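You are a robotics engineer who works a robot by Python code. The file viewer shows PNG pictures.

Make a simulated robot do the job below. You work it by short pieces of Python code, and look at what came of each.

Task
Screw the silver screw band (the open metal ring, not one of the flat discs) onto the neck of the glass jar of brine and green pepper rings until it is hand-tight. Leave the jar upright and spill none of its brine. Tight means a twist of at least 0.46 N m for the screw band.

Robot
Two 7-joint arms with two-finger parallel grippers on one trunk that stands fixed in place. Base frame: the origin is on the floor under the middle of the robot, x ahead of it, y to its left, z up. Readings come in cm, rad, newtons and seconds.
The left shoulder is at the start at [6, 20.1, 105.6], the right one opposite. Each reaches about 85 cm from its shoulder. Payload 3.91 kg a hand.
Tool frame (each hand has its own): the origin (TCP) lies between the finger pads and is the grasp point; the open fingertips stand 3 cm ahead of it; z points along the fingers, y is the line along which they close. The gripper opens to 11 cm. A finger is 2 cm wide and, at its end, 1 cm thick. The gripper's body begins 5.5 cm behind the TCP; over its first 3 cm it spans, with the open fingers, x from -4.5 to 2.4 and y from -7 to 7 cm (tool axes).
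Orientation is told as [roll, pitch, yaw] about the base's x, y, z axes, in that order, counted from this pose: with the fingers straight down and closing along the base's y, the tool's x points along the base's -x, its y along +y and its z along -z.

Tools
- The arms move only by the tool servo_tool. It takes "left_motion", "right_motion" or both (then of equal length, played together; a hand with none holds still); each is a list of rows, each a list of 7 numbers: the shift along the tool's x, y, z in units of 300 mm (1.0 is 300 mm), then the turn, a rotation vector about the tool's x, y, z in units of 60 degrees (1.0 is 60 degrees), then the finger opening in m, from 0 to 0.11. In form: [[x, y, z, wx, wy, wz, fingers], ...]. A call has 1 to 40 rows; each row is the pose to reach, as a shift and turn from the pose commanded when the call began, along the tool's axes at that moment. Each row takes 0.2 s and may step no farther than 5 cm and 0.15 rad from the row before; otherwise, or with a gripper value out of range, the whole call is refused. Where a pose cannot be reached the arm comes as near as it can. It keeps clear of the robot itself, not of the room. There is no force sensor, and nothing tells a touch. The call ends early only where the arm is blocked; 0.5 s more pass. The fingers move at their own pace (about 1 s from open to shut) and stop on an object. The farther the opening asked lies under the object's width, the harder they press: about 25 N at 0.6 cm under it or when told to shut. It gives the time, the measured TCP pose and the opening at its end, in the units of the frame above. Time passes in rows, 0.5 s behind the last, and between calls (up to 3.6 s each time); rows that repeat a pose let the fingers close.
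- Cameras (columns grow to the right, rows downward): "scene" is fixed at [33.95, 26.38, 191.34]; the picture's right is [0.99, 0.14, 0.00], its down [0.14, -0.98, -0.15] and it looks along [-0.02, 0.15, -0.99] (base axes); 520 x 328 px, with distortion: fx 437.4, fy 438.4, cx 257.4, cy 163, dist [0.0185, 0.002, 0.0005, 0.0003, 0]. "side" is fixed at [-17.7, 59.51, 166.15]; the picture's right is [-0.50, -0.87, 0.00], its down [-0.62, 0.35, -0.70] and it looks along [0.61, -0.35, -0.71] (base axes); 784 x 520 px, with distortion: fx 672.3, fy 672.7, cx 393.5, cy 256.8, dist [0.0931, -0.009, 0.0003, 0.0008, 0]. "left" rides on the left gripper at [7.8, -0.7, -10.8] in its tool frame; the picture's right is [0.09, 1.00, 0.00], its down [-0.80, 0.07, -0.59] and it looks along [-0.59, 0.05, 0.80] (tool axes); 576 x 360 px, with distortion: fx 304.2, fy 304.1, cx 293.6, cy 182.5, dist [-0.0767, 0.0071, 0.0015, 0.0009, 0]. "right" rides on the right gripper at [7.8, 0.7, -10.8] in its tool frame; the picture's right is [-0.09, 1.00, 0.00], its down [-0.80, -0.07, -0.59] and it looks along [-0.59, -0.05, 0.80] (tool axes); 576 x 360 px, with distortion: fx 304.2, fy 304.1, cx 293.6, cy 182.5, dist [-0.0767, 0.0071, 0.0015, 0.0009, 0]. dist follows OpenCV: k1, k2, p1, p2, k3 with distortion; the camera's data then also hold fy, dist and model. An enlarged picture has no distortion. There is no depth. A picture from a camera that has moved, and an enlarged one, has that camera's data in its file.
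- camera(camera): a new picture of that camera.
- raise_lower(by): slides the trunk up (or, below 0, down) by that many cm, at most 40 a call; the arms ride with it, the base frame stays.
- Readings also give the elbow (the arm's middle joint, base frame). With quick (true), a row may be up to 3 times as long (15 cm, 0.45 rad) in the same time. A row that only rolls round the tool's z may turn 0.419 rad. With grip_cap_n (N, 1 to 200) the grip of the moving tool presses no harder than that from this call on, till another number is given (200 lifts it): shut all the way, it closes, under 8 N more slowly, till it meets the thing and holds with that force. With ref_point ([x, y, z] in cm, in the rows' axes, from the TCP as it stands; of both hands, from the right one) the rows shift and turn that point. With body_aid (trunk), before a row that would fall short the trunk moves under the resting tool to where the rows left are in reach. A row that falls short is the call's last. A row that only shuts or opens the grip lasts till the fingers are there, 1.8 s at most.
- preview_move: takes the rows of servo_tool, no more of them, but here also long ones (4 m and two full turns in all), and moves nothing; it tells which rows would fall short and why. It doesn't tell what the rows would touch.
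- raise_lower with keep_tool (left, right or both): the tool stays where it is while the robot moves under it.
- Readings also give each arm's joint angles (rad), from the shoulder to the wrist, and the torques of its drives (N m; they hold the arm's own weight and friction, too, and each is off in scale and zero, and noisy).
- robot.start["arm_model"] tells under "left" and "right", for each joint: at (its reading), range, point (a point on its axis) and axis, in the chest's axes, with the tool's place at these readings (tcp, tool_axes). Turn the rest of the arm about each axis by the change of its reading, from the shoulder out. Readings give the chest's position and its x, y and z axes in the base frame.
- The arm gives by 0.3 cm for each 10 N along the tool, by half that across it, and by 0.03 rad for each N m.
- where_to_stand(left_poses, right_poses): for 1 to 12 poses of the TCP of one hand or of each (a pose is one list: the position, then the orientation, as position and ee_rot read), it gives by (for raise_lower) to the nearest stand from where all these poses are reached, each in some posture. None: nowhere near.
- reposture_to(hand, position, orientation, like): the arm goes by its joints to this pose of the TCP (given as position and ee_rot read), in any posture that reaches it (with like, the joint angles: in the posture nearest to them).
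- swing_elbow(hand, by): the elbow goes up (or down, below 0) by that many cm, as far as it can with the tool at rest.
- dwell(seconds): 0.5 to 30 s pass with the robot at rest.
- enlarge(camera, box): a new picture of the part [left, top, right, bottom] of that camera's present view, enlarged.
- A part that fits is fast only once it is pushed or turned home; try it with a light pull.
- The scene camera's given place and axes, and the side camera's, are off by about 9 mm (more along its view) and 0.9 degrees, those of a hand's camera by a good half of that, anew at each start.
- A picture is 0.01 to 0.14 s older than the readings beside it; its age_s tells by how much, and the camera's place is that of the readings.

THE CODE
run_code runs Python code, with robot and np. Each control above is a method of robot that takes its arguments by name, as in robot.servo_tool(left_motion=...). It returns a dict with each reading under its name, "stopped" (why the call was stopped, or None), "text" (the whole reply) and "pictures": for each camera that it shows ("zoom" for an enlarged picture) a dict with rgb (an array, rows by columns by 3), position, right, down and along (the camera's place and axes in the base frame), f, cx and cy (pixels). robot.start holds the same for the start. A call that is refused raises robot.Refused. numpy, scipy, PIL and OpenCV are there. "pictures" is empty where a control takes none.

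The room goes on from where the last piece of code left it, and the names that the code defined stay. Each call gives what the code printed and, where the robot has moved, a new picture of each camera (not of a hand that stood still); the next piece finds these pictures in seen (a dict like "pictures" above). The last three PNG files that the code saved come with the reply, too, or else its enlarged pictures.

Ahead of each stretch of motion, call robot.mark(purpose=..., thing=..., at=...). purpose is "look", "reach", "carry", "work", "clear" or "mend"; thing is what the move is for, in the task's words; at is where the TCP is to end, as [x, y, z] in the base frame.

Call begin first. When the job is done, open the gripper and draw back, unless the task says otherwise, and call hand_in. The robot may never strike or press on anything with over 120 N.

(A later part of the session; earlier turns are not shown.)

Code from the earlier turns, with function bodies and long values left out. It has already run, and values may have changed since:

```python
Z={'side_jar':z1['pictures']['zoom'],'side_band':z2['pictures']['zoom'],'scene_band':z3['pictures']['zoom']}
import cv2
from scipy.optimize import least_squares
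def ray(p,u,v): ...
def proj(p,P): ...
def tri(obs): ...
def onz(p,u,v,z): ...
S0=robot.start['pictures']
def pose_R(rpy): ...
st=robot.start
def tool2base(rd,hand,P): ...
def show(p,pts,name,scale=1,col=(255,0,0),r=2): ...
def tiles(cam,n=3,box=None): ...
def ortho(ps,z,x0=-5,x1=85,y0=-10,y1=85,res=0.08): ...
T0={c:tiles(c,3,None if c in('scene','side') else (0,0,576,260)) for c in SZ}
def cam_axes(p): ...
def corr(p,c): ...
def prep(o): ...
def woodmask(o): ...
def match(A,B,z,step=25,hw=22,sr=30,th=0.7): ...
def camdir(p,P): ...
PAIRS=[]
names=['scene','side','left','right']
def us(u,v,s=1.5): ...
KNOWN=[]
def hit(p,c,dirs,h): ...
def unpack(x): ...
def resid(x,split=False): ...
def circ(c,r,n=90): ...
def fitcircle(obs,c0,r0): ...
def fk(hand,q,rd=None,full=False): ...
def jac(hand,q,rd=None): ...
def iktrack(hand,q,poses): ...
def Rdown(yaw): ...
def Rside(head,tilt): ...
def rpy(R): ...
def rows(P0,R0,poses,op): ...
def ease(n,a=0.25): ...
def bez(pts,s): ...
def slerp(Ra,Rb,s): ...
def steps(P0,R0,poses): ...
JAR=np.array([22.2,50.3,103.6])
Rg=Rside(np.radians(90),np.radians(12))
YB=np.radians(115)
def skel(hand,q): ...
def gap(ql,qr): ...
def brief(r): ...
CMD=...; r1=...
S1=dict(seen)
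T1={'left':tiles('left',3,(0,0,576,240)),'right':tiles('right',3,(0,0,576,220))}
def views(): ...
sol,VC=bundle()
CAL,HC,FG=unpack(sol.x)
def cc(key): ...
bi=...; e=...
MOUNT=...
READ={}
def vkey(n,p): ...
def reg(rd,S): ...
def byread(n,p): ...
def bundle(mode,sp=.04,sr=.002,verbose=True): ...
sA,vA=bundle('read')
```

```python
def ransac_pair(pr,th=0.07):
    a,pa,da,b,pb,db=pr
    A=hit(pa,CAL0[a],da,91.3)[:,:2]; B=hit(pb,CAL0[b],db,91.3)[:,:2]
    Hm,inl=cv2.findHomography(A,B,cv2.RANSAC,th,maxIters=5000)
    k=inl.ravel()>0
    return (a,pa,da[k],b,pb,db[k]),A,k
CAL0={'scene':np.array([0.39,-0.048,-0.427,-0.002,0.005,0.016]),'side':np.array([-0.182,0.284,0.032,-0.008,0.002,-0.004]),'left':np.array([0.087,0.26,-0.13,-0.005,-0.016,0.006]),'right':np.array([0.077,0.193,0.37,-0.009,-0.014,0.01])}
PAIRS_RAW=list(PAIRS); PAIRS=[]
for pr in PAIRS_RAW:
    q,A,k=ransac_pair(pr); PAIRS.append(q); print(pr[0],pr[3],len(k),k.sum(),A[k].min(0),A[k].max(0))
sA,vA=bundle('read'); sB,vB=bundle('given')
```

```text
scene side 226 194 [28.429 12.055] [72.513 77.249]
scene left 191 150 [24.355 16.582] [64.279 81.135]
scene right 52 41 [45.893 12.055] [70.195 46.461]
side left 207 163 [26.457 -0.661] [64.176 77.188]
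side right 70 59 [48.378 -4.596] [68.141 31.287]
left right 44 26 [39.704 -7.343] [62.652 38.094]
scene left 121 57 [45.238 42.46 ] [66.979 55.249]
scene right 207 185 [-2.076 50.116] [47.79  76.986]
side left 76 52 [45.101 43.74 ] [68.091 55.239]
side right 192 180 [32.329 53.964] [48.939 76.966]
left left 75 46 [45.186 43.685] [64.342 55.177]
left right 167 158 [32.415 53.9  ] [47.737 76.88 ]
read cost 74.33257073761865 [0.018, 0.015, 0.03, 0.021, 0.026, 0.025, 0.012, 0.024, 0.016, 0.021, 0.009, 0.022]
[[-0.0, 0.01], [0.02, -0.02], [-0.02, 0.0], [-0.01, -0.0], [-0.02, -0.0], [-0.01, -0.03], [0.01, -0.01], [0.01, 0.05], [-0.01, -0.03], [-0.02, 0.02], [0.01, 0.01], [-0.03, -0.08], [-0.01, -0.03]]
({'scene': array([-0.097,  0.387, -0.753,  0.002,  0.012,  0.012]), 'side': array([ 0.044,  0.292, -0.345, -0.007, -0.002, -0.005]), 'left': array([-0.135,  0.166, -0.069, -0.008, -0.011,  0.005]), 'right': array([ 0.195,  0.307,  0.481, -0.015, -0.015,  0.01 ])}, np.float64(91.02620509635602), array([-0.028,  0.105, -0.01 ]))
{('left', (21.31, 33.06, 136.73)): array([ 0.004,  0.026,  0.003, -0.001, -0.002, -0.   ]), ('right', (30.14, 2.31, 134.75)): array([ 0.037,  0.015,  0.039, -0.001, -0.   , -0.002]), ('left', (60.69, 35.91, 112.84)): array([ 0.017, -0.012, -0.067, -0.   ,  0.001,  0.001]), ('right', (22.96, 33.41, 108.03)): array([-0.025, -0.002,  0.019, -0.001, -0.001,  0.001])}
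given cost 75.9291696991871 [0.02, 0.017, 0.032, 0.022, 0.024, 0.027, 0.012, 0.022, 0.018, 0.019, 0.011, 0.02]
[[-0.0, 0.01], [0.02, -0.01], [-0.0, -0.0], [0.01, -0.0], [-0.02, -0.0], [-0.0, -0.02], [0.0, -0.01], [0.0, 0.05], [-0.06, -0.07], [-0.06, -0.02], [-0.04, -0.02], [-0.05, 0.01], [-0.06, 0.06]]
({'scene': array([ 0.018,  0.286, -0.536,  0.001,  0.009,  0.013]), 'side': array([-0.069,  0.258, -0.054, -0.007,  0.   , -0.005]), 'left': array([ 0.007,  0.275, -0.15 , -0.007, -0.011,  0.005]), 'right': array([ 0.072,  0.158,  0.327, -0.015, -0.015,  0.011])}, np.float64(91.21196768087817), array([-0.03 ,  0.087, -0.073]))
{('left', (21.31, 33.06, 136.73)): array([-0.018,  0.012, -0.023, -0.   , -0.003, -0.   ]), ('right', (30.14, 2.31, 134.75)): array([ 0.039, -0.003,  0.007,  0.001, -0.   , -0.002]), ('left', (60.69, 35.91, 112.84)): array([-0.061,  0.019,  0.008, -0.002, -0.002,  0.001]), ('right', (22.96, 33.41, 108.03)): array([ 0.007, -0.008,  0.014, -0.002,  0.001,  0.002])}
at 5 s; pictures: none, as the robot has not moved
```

```python
def mk(s,vc,mode):
    C,h,fg=unpack(s.x)
    def f(key,n=None):
        p=Z[key] if isinstance(key,str) else key
        n=n or key.split('_')[0]
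        return corr(byread(n,p) if mode=='read' else p,C[n]+vc.get(vkey(n,p),0))
    return f,h
ccA,hA=mk(sA,vA,'read'); ccB,hB=mk(sB,vB,'given')
for c,h in ((ccA,hA),(ccB,hB)):
    bi,e=fitcircle([(c('side_band'),[(230,272),(505,232),(388,156),(345,347)]),
                (c('scene_band'),[(182,166),(329,166),(255,93),(255,239)]),
                (c('left_band'),[(178,222),(408,205),(300,128)]),
                (c('left_band1'),[us(*u,2) for u in [(309,395),(809,385),(560,143),(560,629)]])],[55,43,93],3.5)
    print('h',h,'band inner',bi,e)
    jr,e=fitcircle([(c('side_jar'),[us(*u,2) for u in [(462,405),(1005,340),(760,139),(700,598),(540,560),(900,535),(600,182),(930,195)]]),
                (c('scene_jar1'),[us(*u,2) for u in [(256,322),(733,320),(495,94),(490,552),(325,160),(662,488),(327,490),(660,160)]])],[21,51,105],4)
    print('jar',jr,e)
    print('pepper pale',tri([(c('side_jar'),322,180),(c('scene_jar'),265,160),(c('left_jar'),355,48)]))
    # jar axis from the right camera: silhouette lines of the body
    p=c('right_jar1'); out=[]
    for (u,v) in [(330,200),(400,405),(455,575),(858,130),(843,330),(828,520)]:
        o,d=ray(p,*us(u,v,2)); n=np.array([d[1],-d[0]]); n/=np.linalg.norm(n)
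        t=(jr[:2]-o[:2])@d[:2]/(d[:2]@d[:2]); out.append((round(float((o[:2]-jr[:2])@n),2),round(float(o[2]+t*d[2]),1)))
    print(out)
```

```text
h 91.02620509635602 band inner [57.311 43.126 92.637  3.624] [-0.001  0.028 -0.005 -0.014 -0.037  0.013 -0.034  0.02  -0.019  0.056  0.021 -0.001  0.009 -0.024 -0.01 ]
jar [ 22.284  50.449 103.334   4.155] [-0.035  0.02  -0.031 -0.105  0.072 -0.027 -0.026 -0.026  0.013  0.036  0.008 -0.016  0.063  0.062  0.017 -0.025]
pepper pale (array([ 23.169,  51.634, 103.037]), [0.05, 0.14, 0.1])
[(-4.1, 100.6), (-4.01, 96.9), (-3.95, 92.7), (4.01, 100.5), (3.99, 97.2), (3.95, 92.9)]
h 91.21196768087817 band inner [57.104 42.964 92.818  3.605] [ 0.004  0.022 -0.008 -0.01  -0.044  0.021 -0.031  0.018 -0.022  0.059  0.014 -0.016  0.024 -0.016 -0.016]
jar [ 22.272  50.331 103.478   4.135] [-0.038  0.018 -0.033 -0.106  0.071 -0.03  -0.031 -0.026  0.016  0.04   0.01  -0.016  0.066  0.065  0.017 -0.023]
pepper pale (array([ 23.158,  51.506, 103.17 ]), [0.05, 0.14, 0.1])
[(-4.14, 100.7), (-4.04, 97.0), (-3.99, 92.8), (3.95, 100.7), (3.93, 97.4), (3.89, 93.1)]
at 5 s; pictures: none, as the robot has not moved
```

```python
BAND=np.array([57.28,43.10,92.65]); JAR=np.array([22.27,50.43,103.35])
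def move(left=None,right=None,opL=None,opR=None,**kw):
    args={}
    if left is not None: args['left_motion']=rows(*CMD['left'],left,opL)
    if right is not None: args['right_motion']=rows(*CMD['right'],right,opR)
    r=robot.servo_tool(**args,**kw)
    if left is not None: CMD['left']=left[-1]
    if right is not None: CMD['right']=right[-1]
    brief(r); return r
PLg=np.array([BAND[0],BAND[1],94.38]); PRg=np.array([JAR[0]-0.05,JAR[1],97.0])-1.2*Rg[:,2]
e=ease(6,0.4)
pl0=CMD['left'][0]; pr0=CMD['right'][0]
L=[(bez([pl0,[PLg[0],PLg[1],99],PLg],s),Rdown(YB)) for s in e]; Rr=[(bez([pr0,PRg-3*Rg[:,2],PRg],s),Rg) for s in e]
L+=[L[-1]]; Rr+=[Rr[-1]]
robot.mark(purpose='reach',thing='silver screw band (left hand) and glass jar (right hand)',at=[float(v) for v in PLg])
r2=move(L,Rr,[0.11]*6+[0.0],[0.11]*6+[0.0])
```

```text
{'stopped': None, 'time': 8.1, 'left_position': [57.18, 43.1, 94.48], 'left_ee_rot': [0.004, 0.006, 2.004], 'left_opening': 8.97, 'left_joint angles': [0.293, 0.782, -0.099, 1.028, -0.271, 1.222, 1.724], 'left_joint torques': [-6.35, -16.52, 1.5, -4.98, -0.04, 0.0, 0.01], 'left_elbow': [28.88, 34.58, 125.69], 'right_position': [22.11, 49.32, 97.19], 'right_ee_rot': [-0.015, 1.355, -1.584], 'right_opening': 8.08, 'right_joint angles': [-0.604, 1.799, 1.187, 1.295, 0.333, -0.375, 1.299], 'right_joint torques': [-3.28, -18.29, 6.41, -0.19, -0.47, 0.28, -0.1], 'right_elbow': [33.14, -0.02, 104.98], "left joints allow a turn about the tool's z of": [5.061, -1.745], "right joints allow a turn about the tool's z of": [2.269, -3.316], 'trunk travel left (down, up)': [-50.0, 9.0], 'chest position': [0.21, 0.23, 105.72]}
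at 8 s; pictures: scene, right, left, side
```

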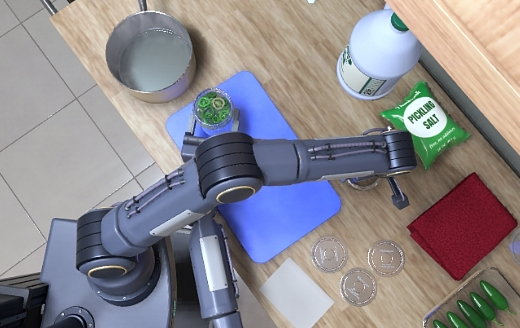

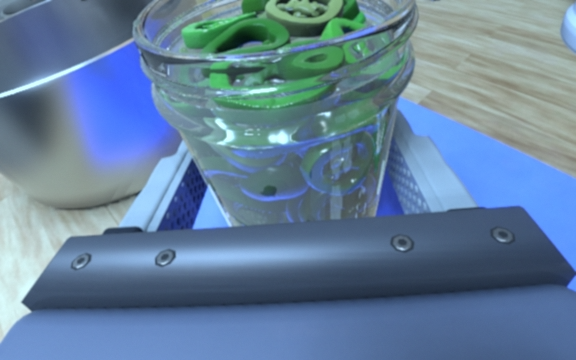

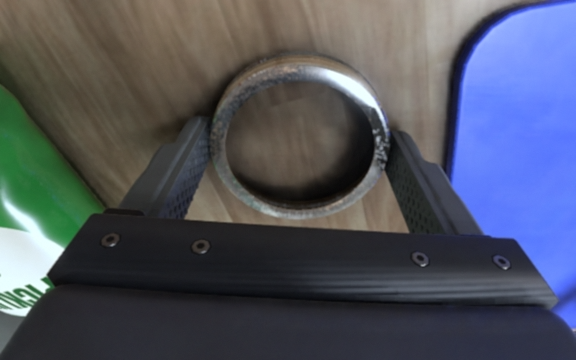

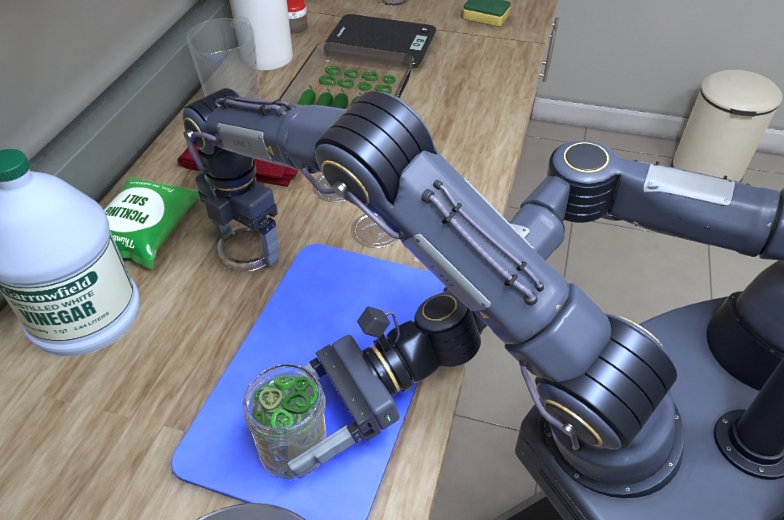

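```python
S2=dict(seen); reg(r2,S2)
Z['left_band2']=robot.enlarge(camera='left',box=[160,45,440,225])['pictures']['zoom']
Z['right_jar2']=robot.enlarge(camera='right',box=[120,0,440,200])['pictures']['zoom']
Z['side_band2']=robot.enlarge(camera='side',box=[190,195,310,285])['pictures']['zoom']
Z['side_jar2']=robot.enlarge(camera='side',box=[215,345,365,495])['pictures']['zoom']
Z['scene_jar2']=robot.enlarge(camera='scene',box=[172,80,259,135])['pictures']['zoom']
show(ccA('left_band2'),np.vstack([circ(BAND,3.62),circ(BAND,4.35)]),'a.png',2,r=1.5)
show(ccA('right_jar2'),np.vstack([circ(JAR,4.12)]),'b.png',2,r=1.5)
show(ccA('side_band2'),np.vstack([circ(BAND,3.62)]),'c.png',1.5,r=1.5)
```

```text
at 8 s; pictures: a.png, b.png, c.png
```

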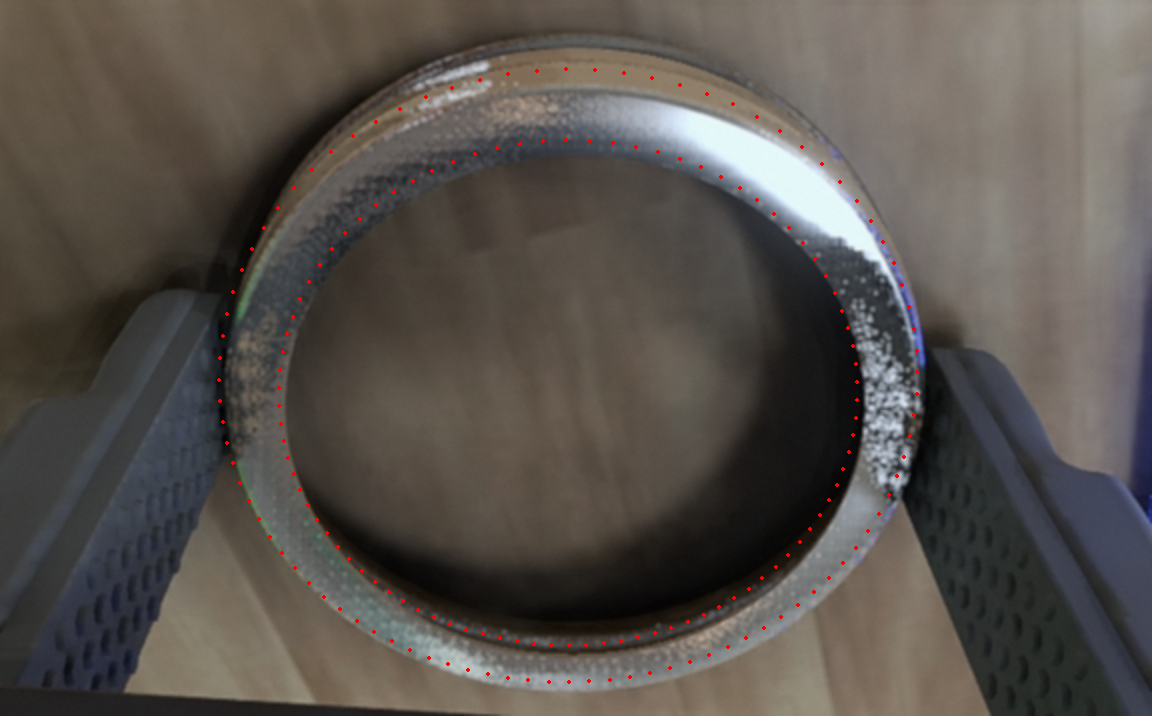

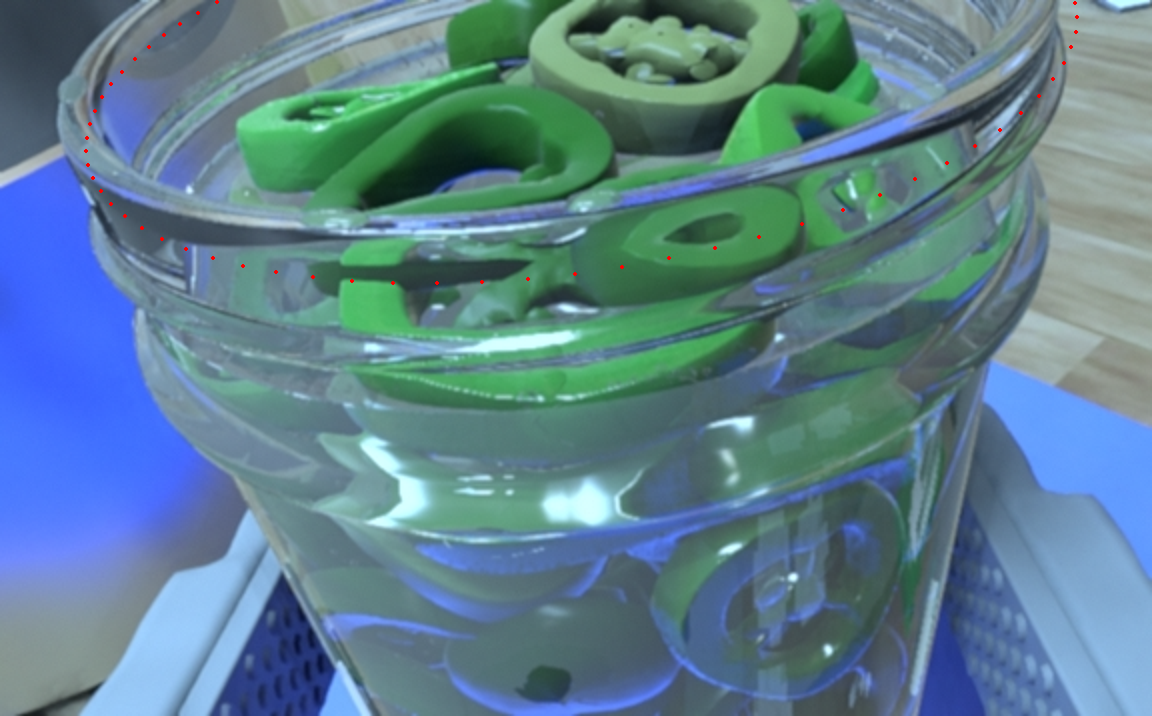

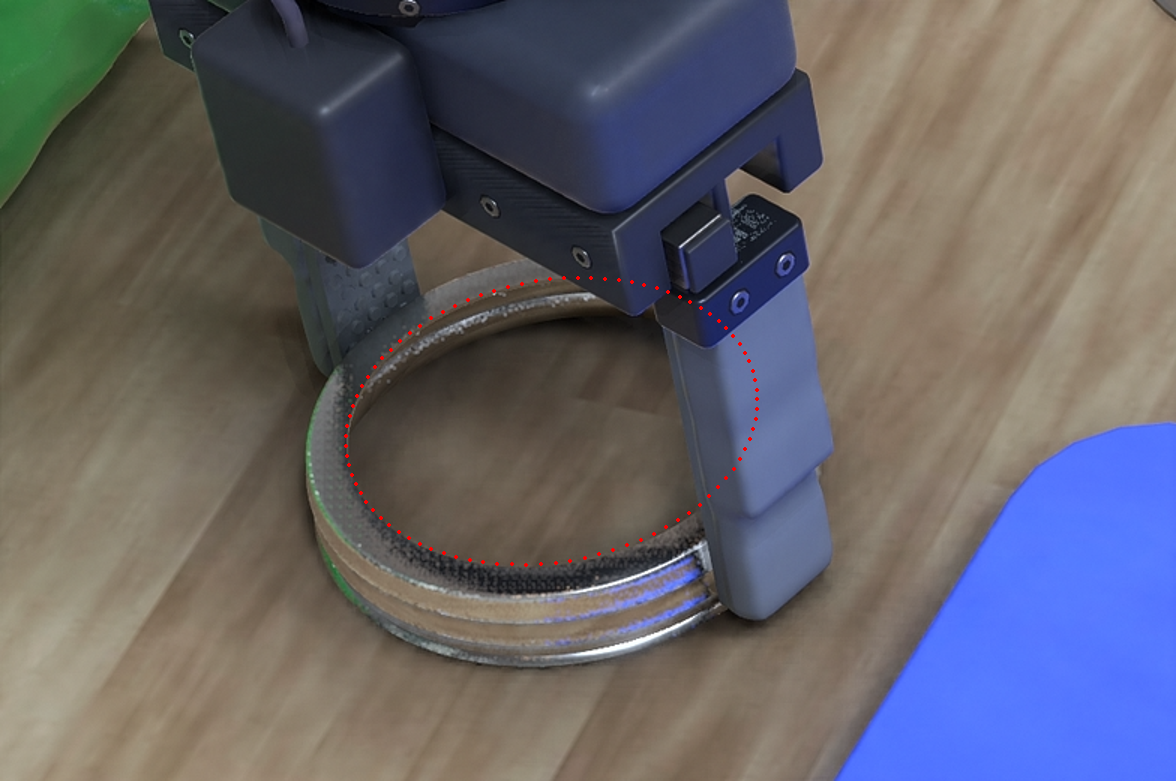

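```python
T2={'left':tiles('left',3,(0,0,576,240)),'right':tiles('right',2,(376,0,576,160))+tiles('right',1,(0,120,200,260))}
O2={c:ortho([ccA(p,c) for p in T2[c]],hA) for c in T2}
O0c={c:ortho([ccA(p,c) for p in T0[c]],hA) for c in ('scene','side','left')}
for a in ('scene','side'):
    for b in ('left','right'):
        m=match(O0c[a],O2[b],hA,step=10,sr=12,hw=18)
        print(a,b,len(m),np.median(m[:,1]-m[:,0],axis=0) if len(m) else '')
        if len(m)>12:
            pr=(a,S0[a],camdir(ccA(S0[a],a),m[:,0]),b,S2[b],camdir(ccA(S2[b],b),m[:,1]))
            q,A,k=ransac_pair(pr,0.05); print(k.sum(),A[k].min(0),A[k].max(0)); PAIRS.append(q)
sA,vA=bundle('read',sp=0.06); ccA,hA=mk(sA,vA,'read')
sB,vB=bundle('given',sp=0.06); ccB,hB=mk(sB,vB,'given')
show(ccA('side_jar2'),np.vstack([circ(JAR,4.12)]),'a.png',2,r=1.5)
show(ccA('scene_jar2'),np.vstack([circ(JAR,4.12)]),'b.png',2,r=1.5)
```

```text
scene left 106 [-0.21   0.127  0.   ]
27 [56.231 37.661] [68.919 48.723]
scene right 484 [-0.093 -0.091  0.   ]
405 [33.273 56.775] [50.772 82.074]
side left 56 [-0.027  0.099  0.   ]
26 [53.725 42.398] [68.758 49.53 ]
side right 398 [-0.097 -0.081  0.   ]
347 [33.169 56.758] [50.622 77.372]
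read cost 197.15342226734322 [0.018, 0.018, 0.033, 0.021, 0.023, 0.025, 0.015, 0.023, 0.015, 0.02, 0.012, 0.021, 0.055, 0.01, 0.048, 0.009]
[[-0.01, 0.0], [0.01, -0.02], [-0.01, 0.01], [-0.0, 0.01], [-0.02, -0.0], [0.0, -0.02], [0.0, -0.0], [0.0, 0.05], [-0.03, -0.04], [-0.03, 0.01], [-0.0, 0.01], [-0.06, -0.04], [-0.04, 0.02]]
({'scene': array([-0.334,  0.445, -0.491,  0.003,  0.014,  0.012]), 'side': array([ 0.106,  0.31 , -0.178, -0.007, -0.003, -0.004]), 'left': array([-0.151,  0.086,  0.011, -0.011, -0.01 ,  0.004]), 'right': array([ 0.186,  0.279,  0.517, -0.015, -0.014,  0.01 ])}, np.float64(91.10553959372228), array([-0.028,  0.092,  0.02 ]))
{('left', (21.31, 33.06, 136.73)): array([ 0.03 ,  0.05 , -0.029,  0.002, -0.002,  0.001]), ('right', (30.14, 2.31, 134.75)): array([ 0.143,  0.   ,  0.061, -0.   , -0.   , -0.001]), ('left', (60.69, 35.91, 112.84)): array([ 0.06 ,  0.034, -0.133, -0.001,  0.002,  0.002]), ('right', (22.96, 33.41, 108.03)): array([-0.04 , -0.02 ,  0.009, -0.001, -0.   ,  0.001]), ('left', (61.05, 36.27, 105.33)): array([-0.06 , -0.201,  0.116, -0.002, -0.   , -0.011]), ('right', (23.09, 40.31, 107.11)): array([ 0.03 , -0.043, -0.032,  0.001,  0.001, -0.   ])}
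given cost 200.6334388499266 [0.02, 0.017, 0.032, 0.021, 0.023, 0.028, 0.016, 0.022, 0.017, 0.02, 0.011, 0.021, 0.053, 0.014, 0.049, 0.008]
[[-0.01, 0.0], [0.02, -0.02], [0.0, 0.01], [0.01, 0.01], [-0.01, 0.0], [0.0, -0.02], [-0.0, -0.01], [-0.0, 0.05], [-0.07, -0.07], [-0.07, -0.03], [-0.04, -0.02], [-0.07, 0.06], [-0.06, 0.12]]
({'scene': array([-0.239,  0.384, -0.248,  0.002,  0.012,  0.013]), 'side': array([ 0.015,  0.26 ,  0.12 , -0.007, -0.001, -0.004]), 'left': array([-0.001,  0.193, -0.066, -0.011, -0.01 ,  0.004]), 'right': array([ 0.06 ,  0.131,  0.393, -0.015, -0.014,  0.011])}, np.float64(91.3060170337579), array([-0.031,  0.066, -0.047]))
{('left', (21.31, 33.06, 136.73)): array([ 0.006,  0.035, -0.05 ,  0.003, -0.003,  0.001]), ('right', (30.14, 2.31, 134.75)): array([ 0.185, -0.031,  0.009,  0.001, -0.   , -0.001]), ('left', (60.69, 35.91, 112.84)): array([-0.066,  0.096, -0.051, -0.002, -0.001,  0.002]), ('right', (22.96, 33.41, 108.03)): array([ 0.023, -0.044, -0.013, -0.001,  0.001,  0.001]), ('left', (61.05, 36.27, 105.33)): array([-0.07 , -0.156,  0.15 , -0.002, -0.   , -0.01 ]), ('right', (23.09, 40.31, 107.11)): array([-0.048,  0.001,  0.012,  0.   , -0.001, -0.   ])}
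at 8 s; pictures: a.png, b.png
```

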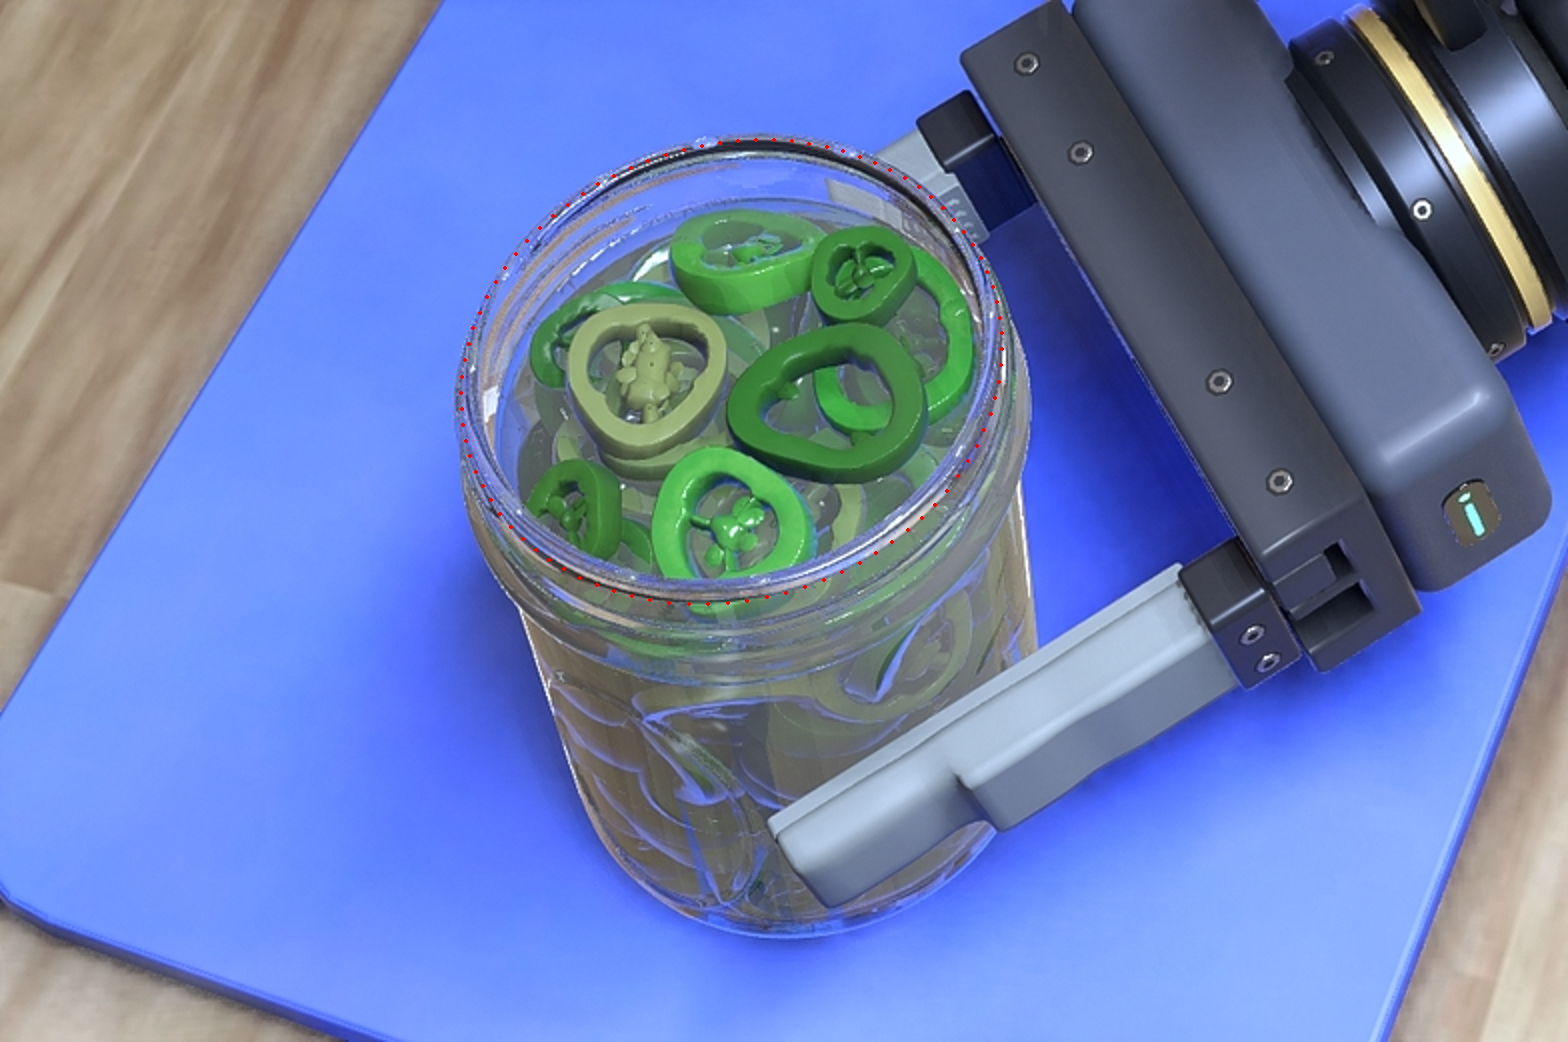

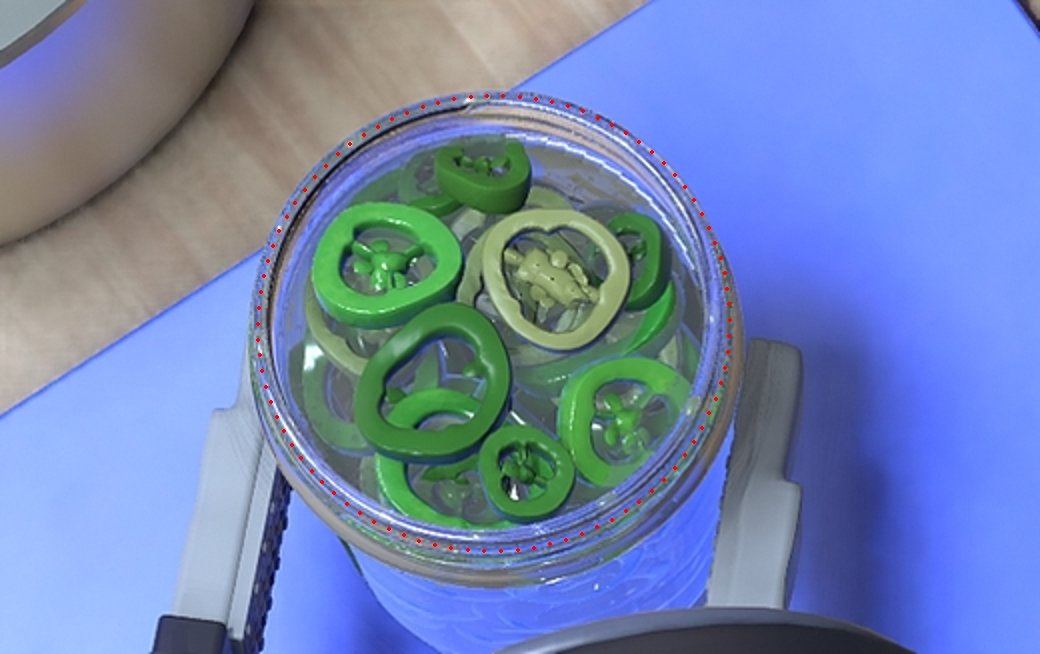

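```python
PAIRS=[p for i,p in enumerate(PAIRS) if i not in (12,14)]
sA,vA=bundle('read',sp=0.06,verbose=False); ccA,hA=mk(sA,vA,'read')
sB,vB=bundle('given',sp=0.06,verbose=False); ccB,hB=mk(sB,vB,'given')
print(sA.cost,sB.cost,hA,hB)
for c in (ccA,ccB):
    jr,e=fitcircle([(c('side_jar2'),[us(*u,2) for u in [(470,405),(993,340),(760,149),(700,588),(550,553),(895,528),(604,189),(925,202)]]),
                (c('scene_jar2'),[us(*u,2) for u in [(266,322),(720,320),(495,106),(490,541),(333,168),(654,480),(335,482),(652,168)]]),
                (c('right_jar2'),[us(*u,2) for u in [(85,125),(150,190),(330,217),(590,200),(800,152),(980,72),(1030,15)]])],[21,51,105],4)
    print('jar',jr,e)
    bi,e=fitcircle([(c('side_band2'),[us(*u) for u in [(346,440),(520,565),(420,337),(400,537),(640,541)]]),
                (c('left_band2'),[us(*u,2) for u in [(286,400),(863,410),(575,152),(575,652),(370,222),(790,232),(370,582),(780,575)]])],[57,43,93],3.6)
    print('band',bi,e, 'in tool',pose_R(r2['left_ee_rot']).T@(bi[:3]-r2['left_position']))
    print('lip centre',jr)
    if c is ccA: jrA=jr.copy(); biA=bi.copy()
show(ccA('right_jar2'),np.vstack([circ(jrA[:3],jrA[3])]),'b.png',2,r=1.5)
show(ccA('left_band2'),np.vstack([circ(biA[:3],biA[3]),circ([biA[0],biA[1],hA+.1],4.5)]),'a.png',2,r=1.5)
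```

```text
73.12667206877066 75.81847862997975 91.02095284449085 91.2064805616608
jar [ 22.194  50.461 103.657   3.938] [ 0.032  0.052 -0.146  0.042  0.171  0.13  -0.099 -0.038 -0.086  0.134 -0.139  0.117 -0.122  0.24   0.029 -0.027 -0.02   0.022 -0.088 -0.124 -0.078
  0.013 -0.017]
band [57.161 43.144 92.68   3.598] [ 0.022 -0.056 -0.141  0.034 -0.04   0.021  0.016 -0.002  0.02   0.053  0.016  0.046  0.011] in tool [-0.058 -0.009  1.8  ]
lip centre [ 22.194  50.461 103.657   3.938]
jar [ 22.211  50.358 103.783   3.923] [ 0.025  0.051 -0.149  0.04   0.167  0.128 -0.106 -0.038 -0.073  0.122 -0.134  0.109 -0.108  0.226  0.032 -0.033 -0.02   0.009 -0.102 -0.128 -0.07
  0.037  0.014]
band [56.987 42.973 92.852  3.592] [ 0.05  -0.054 -0.129  0.057 -0.064  0.003  0.025  0.     0.006  0.044  0.026  0.025  0.012] in tool [0.025 0.222 1.629]
lip centre [ 22.211  50.358 103.783   3.923]
at 8 s; pictures: b.png, a.png
```

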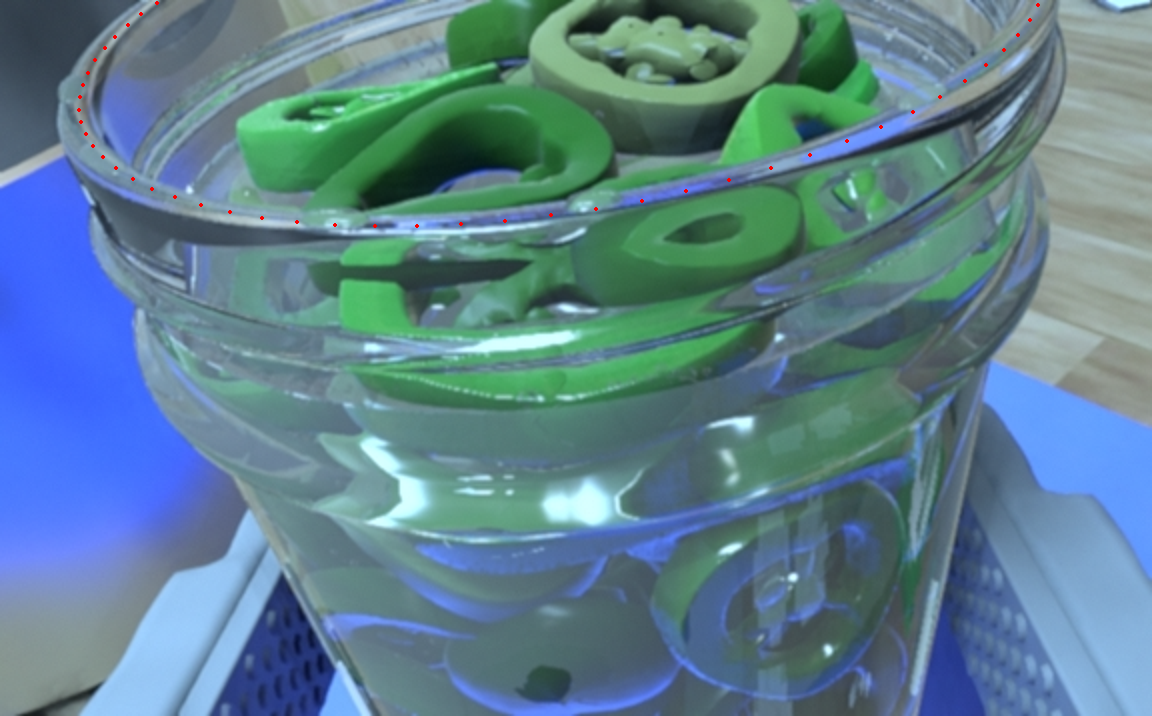

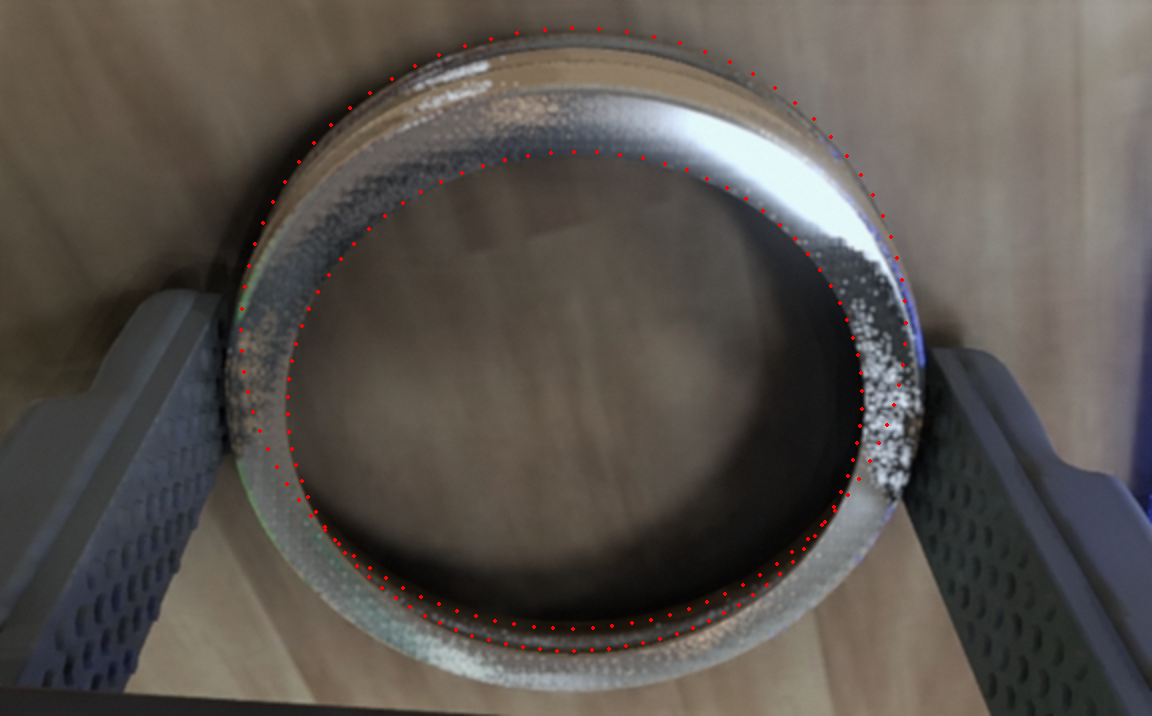

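```python
JAR=np.array([22.2,50.46,103.66]); YJ=np.radians(203)
pl0=CMD['left'][0]; Ph=np.array([JAR[0]+0.03,JAR[1],108.3])
e=ease(17,0.3)
L=[(bez([pl0,pl0+[0,0,13],[40,49,114],Ph+[1,0,6],Ph],s),Rdown(YB+(YJ-YB)*np.clip((s-0.04)/0.92,0,1))) for s in e]
print(steps(*CMD['left'],L)); print(np.array([p for p,_ in L]).round(1).tolist())
pv=robot.preview_move(left_motion=rows(*CMD['left'],L,0.0)); print(pv['text'])
if 'every row is in reach' in pv['text']:
    robot.mark(purpose='carry',thing='silver screw band',at=[float(v) for v in Ph])
    r3=move(left=L,opL=0.0)
```

```text
(np.float64(4.1519023081326685), 0.1255827728443163)
[[57.3, 43.1, 95.0], [57.1, 43.2, 96.6], [56.4, 43.4, 99.1], [54.8, 43.9, 101.8], [52.4, 44.6, 104.5], [49.3, 45.4, 106.9], [45.8, 46.3, 108.8], [42.0, 47.2, 110.3], [38.2, 48.0, 111.3], [34.4, 48.8, 111.9], [30.8, 49.4, 112.1], [27.7, 49.9, 111.9], [25.1, 50.2, 111.2], [23.5, 50.4, 110.3], [22.6, 50.4, 109.3], [22.3, 50.5, 108.6], [22.2, 50.5, 108.3]]
every row is in reach
{'stopped': None, 'time': 11.8, 'left_position': [22.21, 50.2, 108.33], 'left_ee_rot': [-0.003, -0.002, -2.736], 'left_opening': 8.92, 'left_joint angles': [0.365, -0.183, -0.44, 1.772, -0.333, 1.288, 2.791], 'left_joint torques': [-0.62, -4.72, 1.8, -5.11, -0.03, -0.06, -0.05], 'left_elbow': [0.14, 29.7, 137.8], 'right_position': [22.11, 49.32, 97.19], 'right_ee_rot': [-0.013, 1.355, -1.581], 'right_opening': 8.08, 'right_joint angles': [-0.602, 1.799, 1.187, 1.293, 0.335, -0.372, 1.299], 'right_joint torques': [-3.15, -18.58, 6.75, -0.01, -0.47, 0.27, -0.07], 'right_elbow': [33.14, -0.02, 104.98], "left joints allow a turn about the tool's z of": [6.283, -0.175], 'trunk travel left (down, up)': [-50.0, 9.0], 'chest position': [0.14, 0.19, 105.57]}
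at 12 s; pictures: scene, left, side
```

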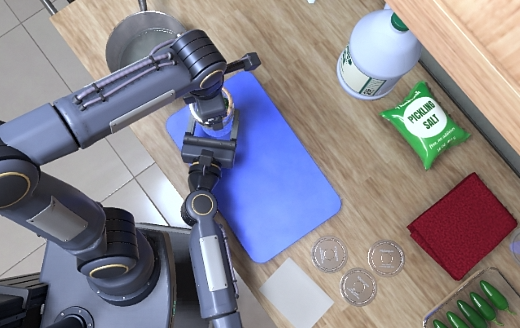

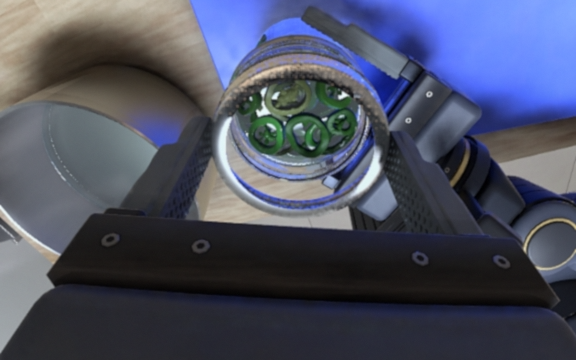

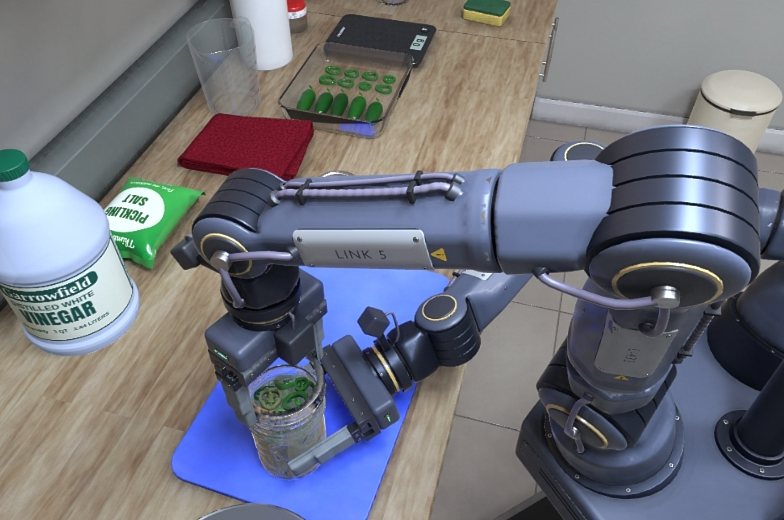

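```python
S3=dict(seen)
rr=robot.camera(camera='right'); S3['right']=rr['pictures']['right']; print(rr['text'])
reg(r3,S3)
Z['left_3']=robot.enlarge(camera='left',box=[160,20,460,225])['pictures']['zoom']
Z['right_3']=robot.enlarge(camera='right',box=[120,0,440,200])['pictures']['zoom']
Z['side_3']=robot.enlarge(camera='side',box=[215,325,365,455])['pictures']['zoom']
Z['scene_3']=robot.enlarge(camera='scene',box=[172,80,259,135])['pictures']['zoom']
print(Z['left_3']['position'],S3['left']['position'],Z['right_3']['position'],S3['right']['position'])
def bandpts(rd):
    return np.vstack([tool2base(rd,'left',circ([-.06,-.01,1.8],3.6)),tool2base(rd,'left',circ([-.06,-.01,3.35],4.45))])
show(ccA('left_3'),np.vstack([circ(JAR,3.94)]),'a.png',2,r=1.5)
show(ccA('side_3'),bandpts(r3),'b.png',2,r=1.5)
show(ccA('right_3'),bandpts(r3),'c.png',2,r=1.5)
```

```text
taken
[ 28.94  53.88 119.23] [ 28.94  53.88 119.23] [ 23.09  40.31 107.11] [ 23.09  40.31 107.11]
at 12 s; pictures: a.png, b.png, c.png
```

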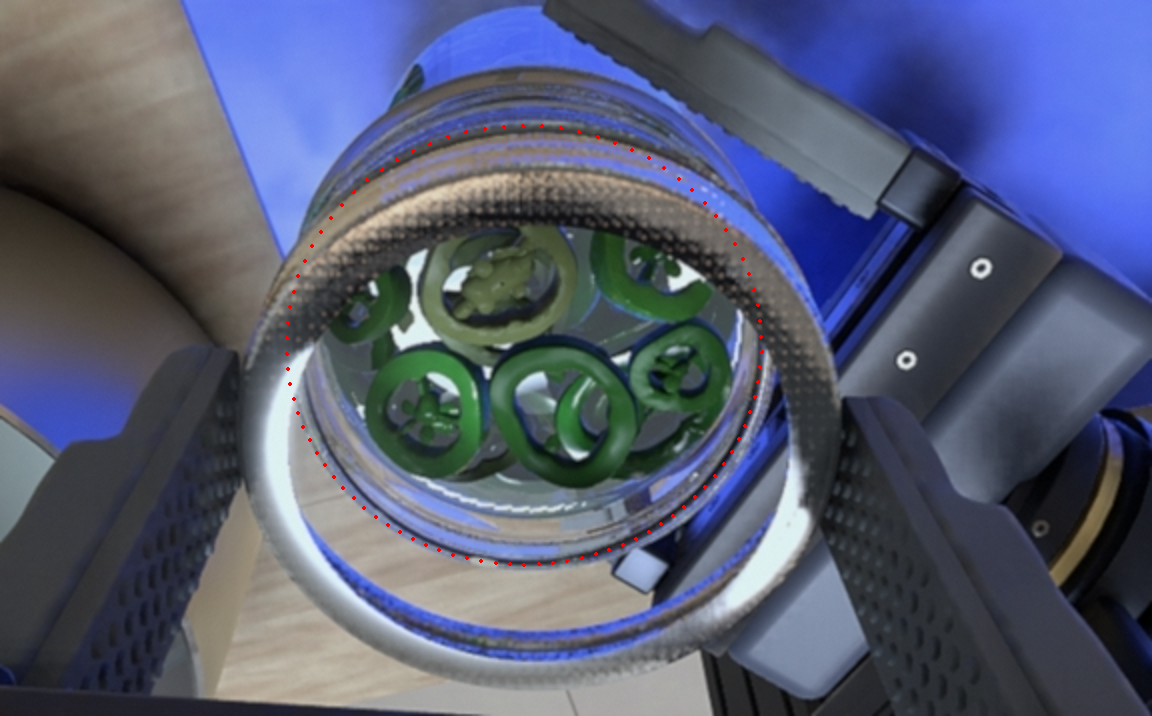

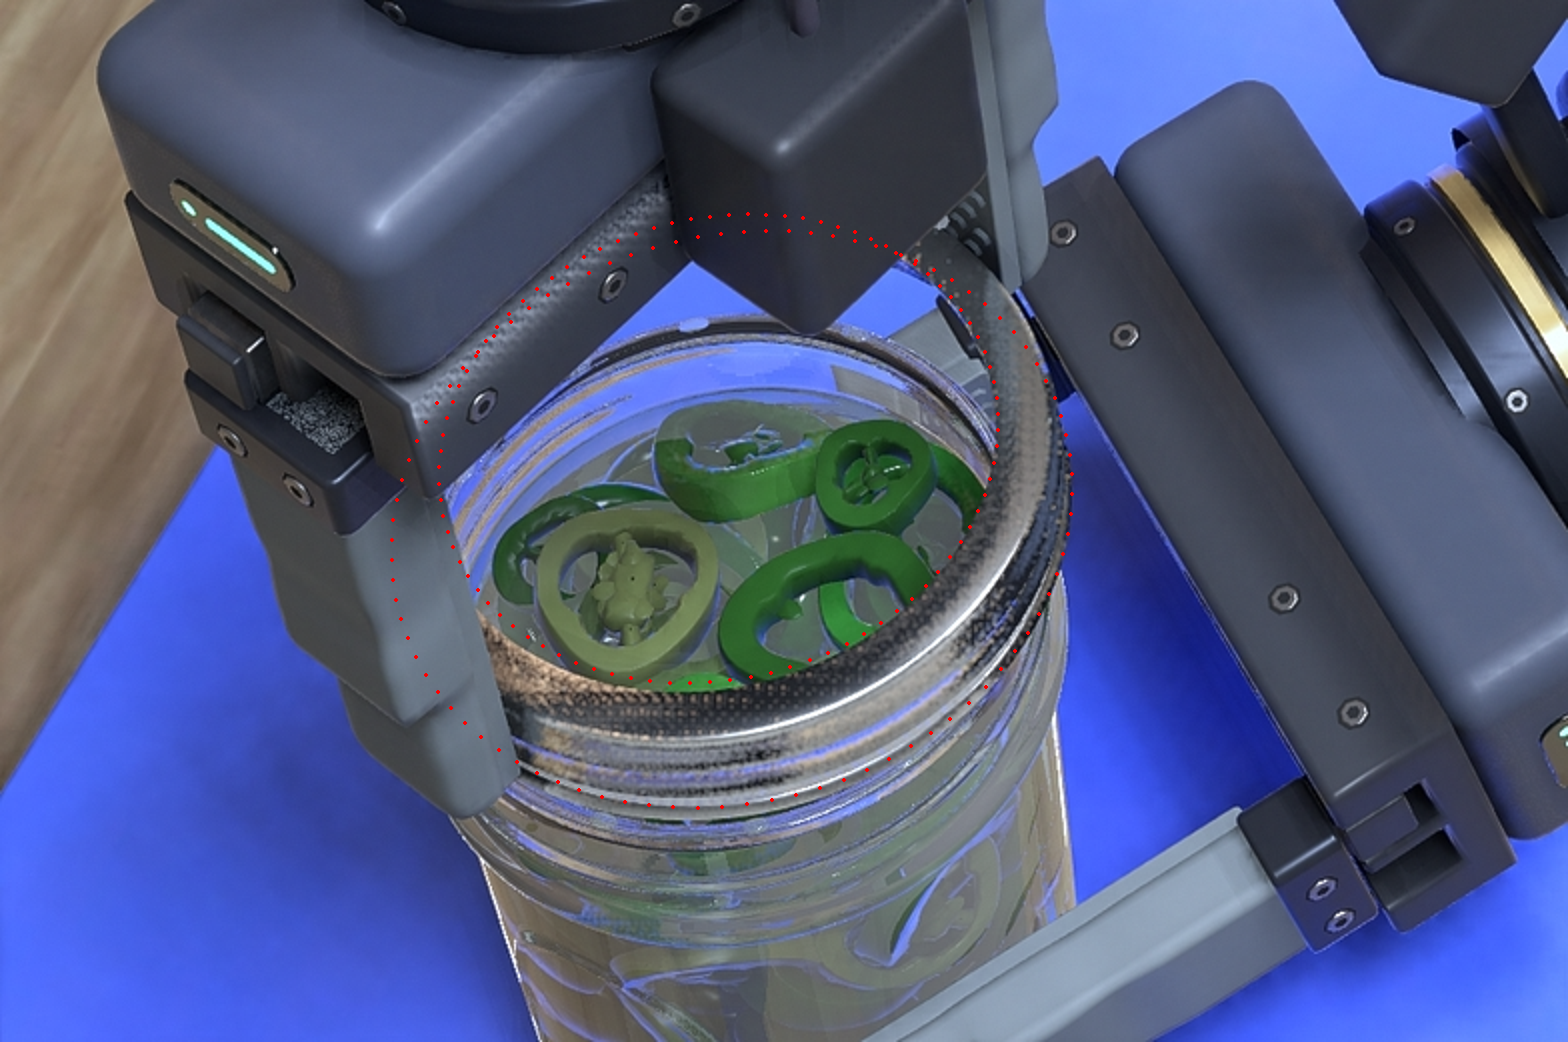

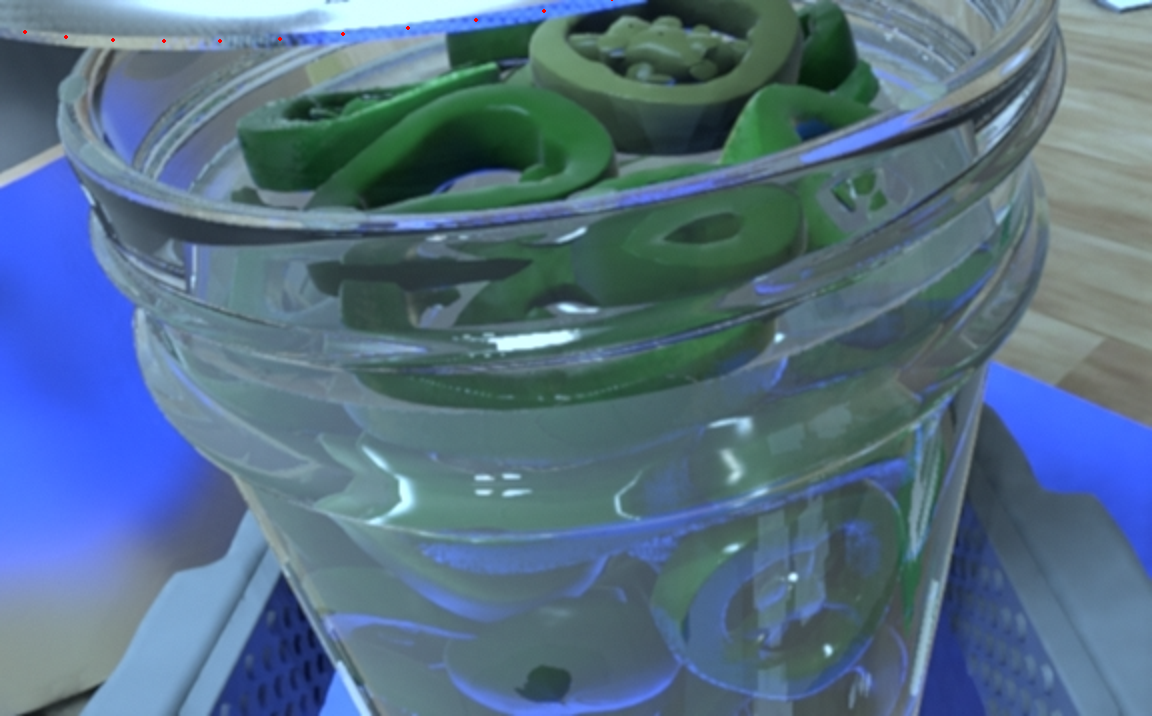

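```python
pl0=CMD['left'][0]; P1=np.array([22.24,50.60,107.25])
L=[(bez([pl0,[P1[0],P1[1],pl0[2]-0.3],P1],s),Rdown(YJ)) for s in (0.4,0.8,1.0)]
robot.mark(purpose='carry',thing='silver screw band',at=[22.2,50.5,106.2])
r4=move(left=L,opL=0.0)
S4={'left':robot.camera(camera='left')['pictures']['left'],'right':robot.camera(camera='right')['pictures']['right']}
reg(r4,S4)
Z['left_4']=robot.enlarge(camera='left',box=[160,20,460,225])['pictures']['zoom']
Z['right_4']=robot.enlarge(camera='right',box=[120,0,440,200])['pictures']['zoom']
show(ccA('left_4'),np.vstack([circ(JAR,3.94),bandpts(r4)[:90]]),'a.png',2,r=1.5)
show(ccA('right_4'),bandpts(r4),'c.png',2,r=1.5)
```

```text
{'stopped': None, 'time': 12.7, 'left_position': [22.23, 50.56, 107.27], 'left_ee_rot': [-0.003, -0.002, -2.736], 'left_opening': 8.92, 'left_joint angles': [0.372, -0.169, -0.456, 1.791, -0.328, 1.251, 2.779], 'left_joint torques': [-0.62, -4.47, 1.64, -5.13, -0.01, -0.08, -0.04], 'left_elbow': [0.76, 29.41, 137.75], 'right_position': [22.11, 49.32, 97.19], 'right_ee_rot': [-0.013, 1.355, -1.581], 'right_opening': 8.08, 'right_joint angles': [-0.602, 1.799, 1.187, 1.293, 0.335, -0.372, 1.299], 'right_joint torques': [-2.94, -18.3, 6.68, 0.47, -0.54, 0.27, -0.04], 'right_elbow': [33.14, -0.02, 104.98], "left joints allow a turn about the tool's z of": [6.283, -0.175], 'trunk travel left (down, up)': [-50.0, 9.0], 'chest position': [0.14, 0.19, 105.57]}
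at 13 s; pictures: scene, left, side, a.png, c.png
```

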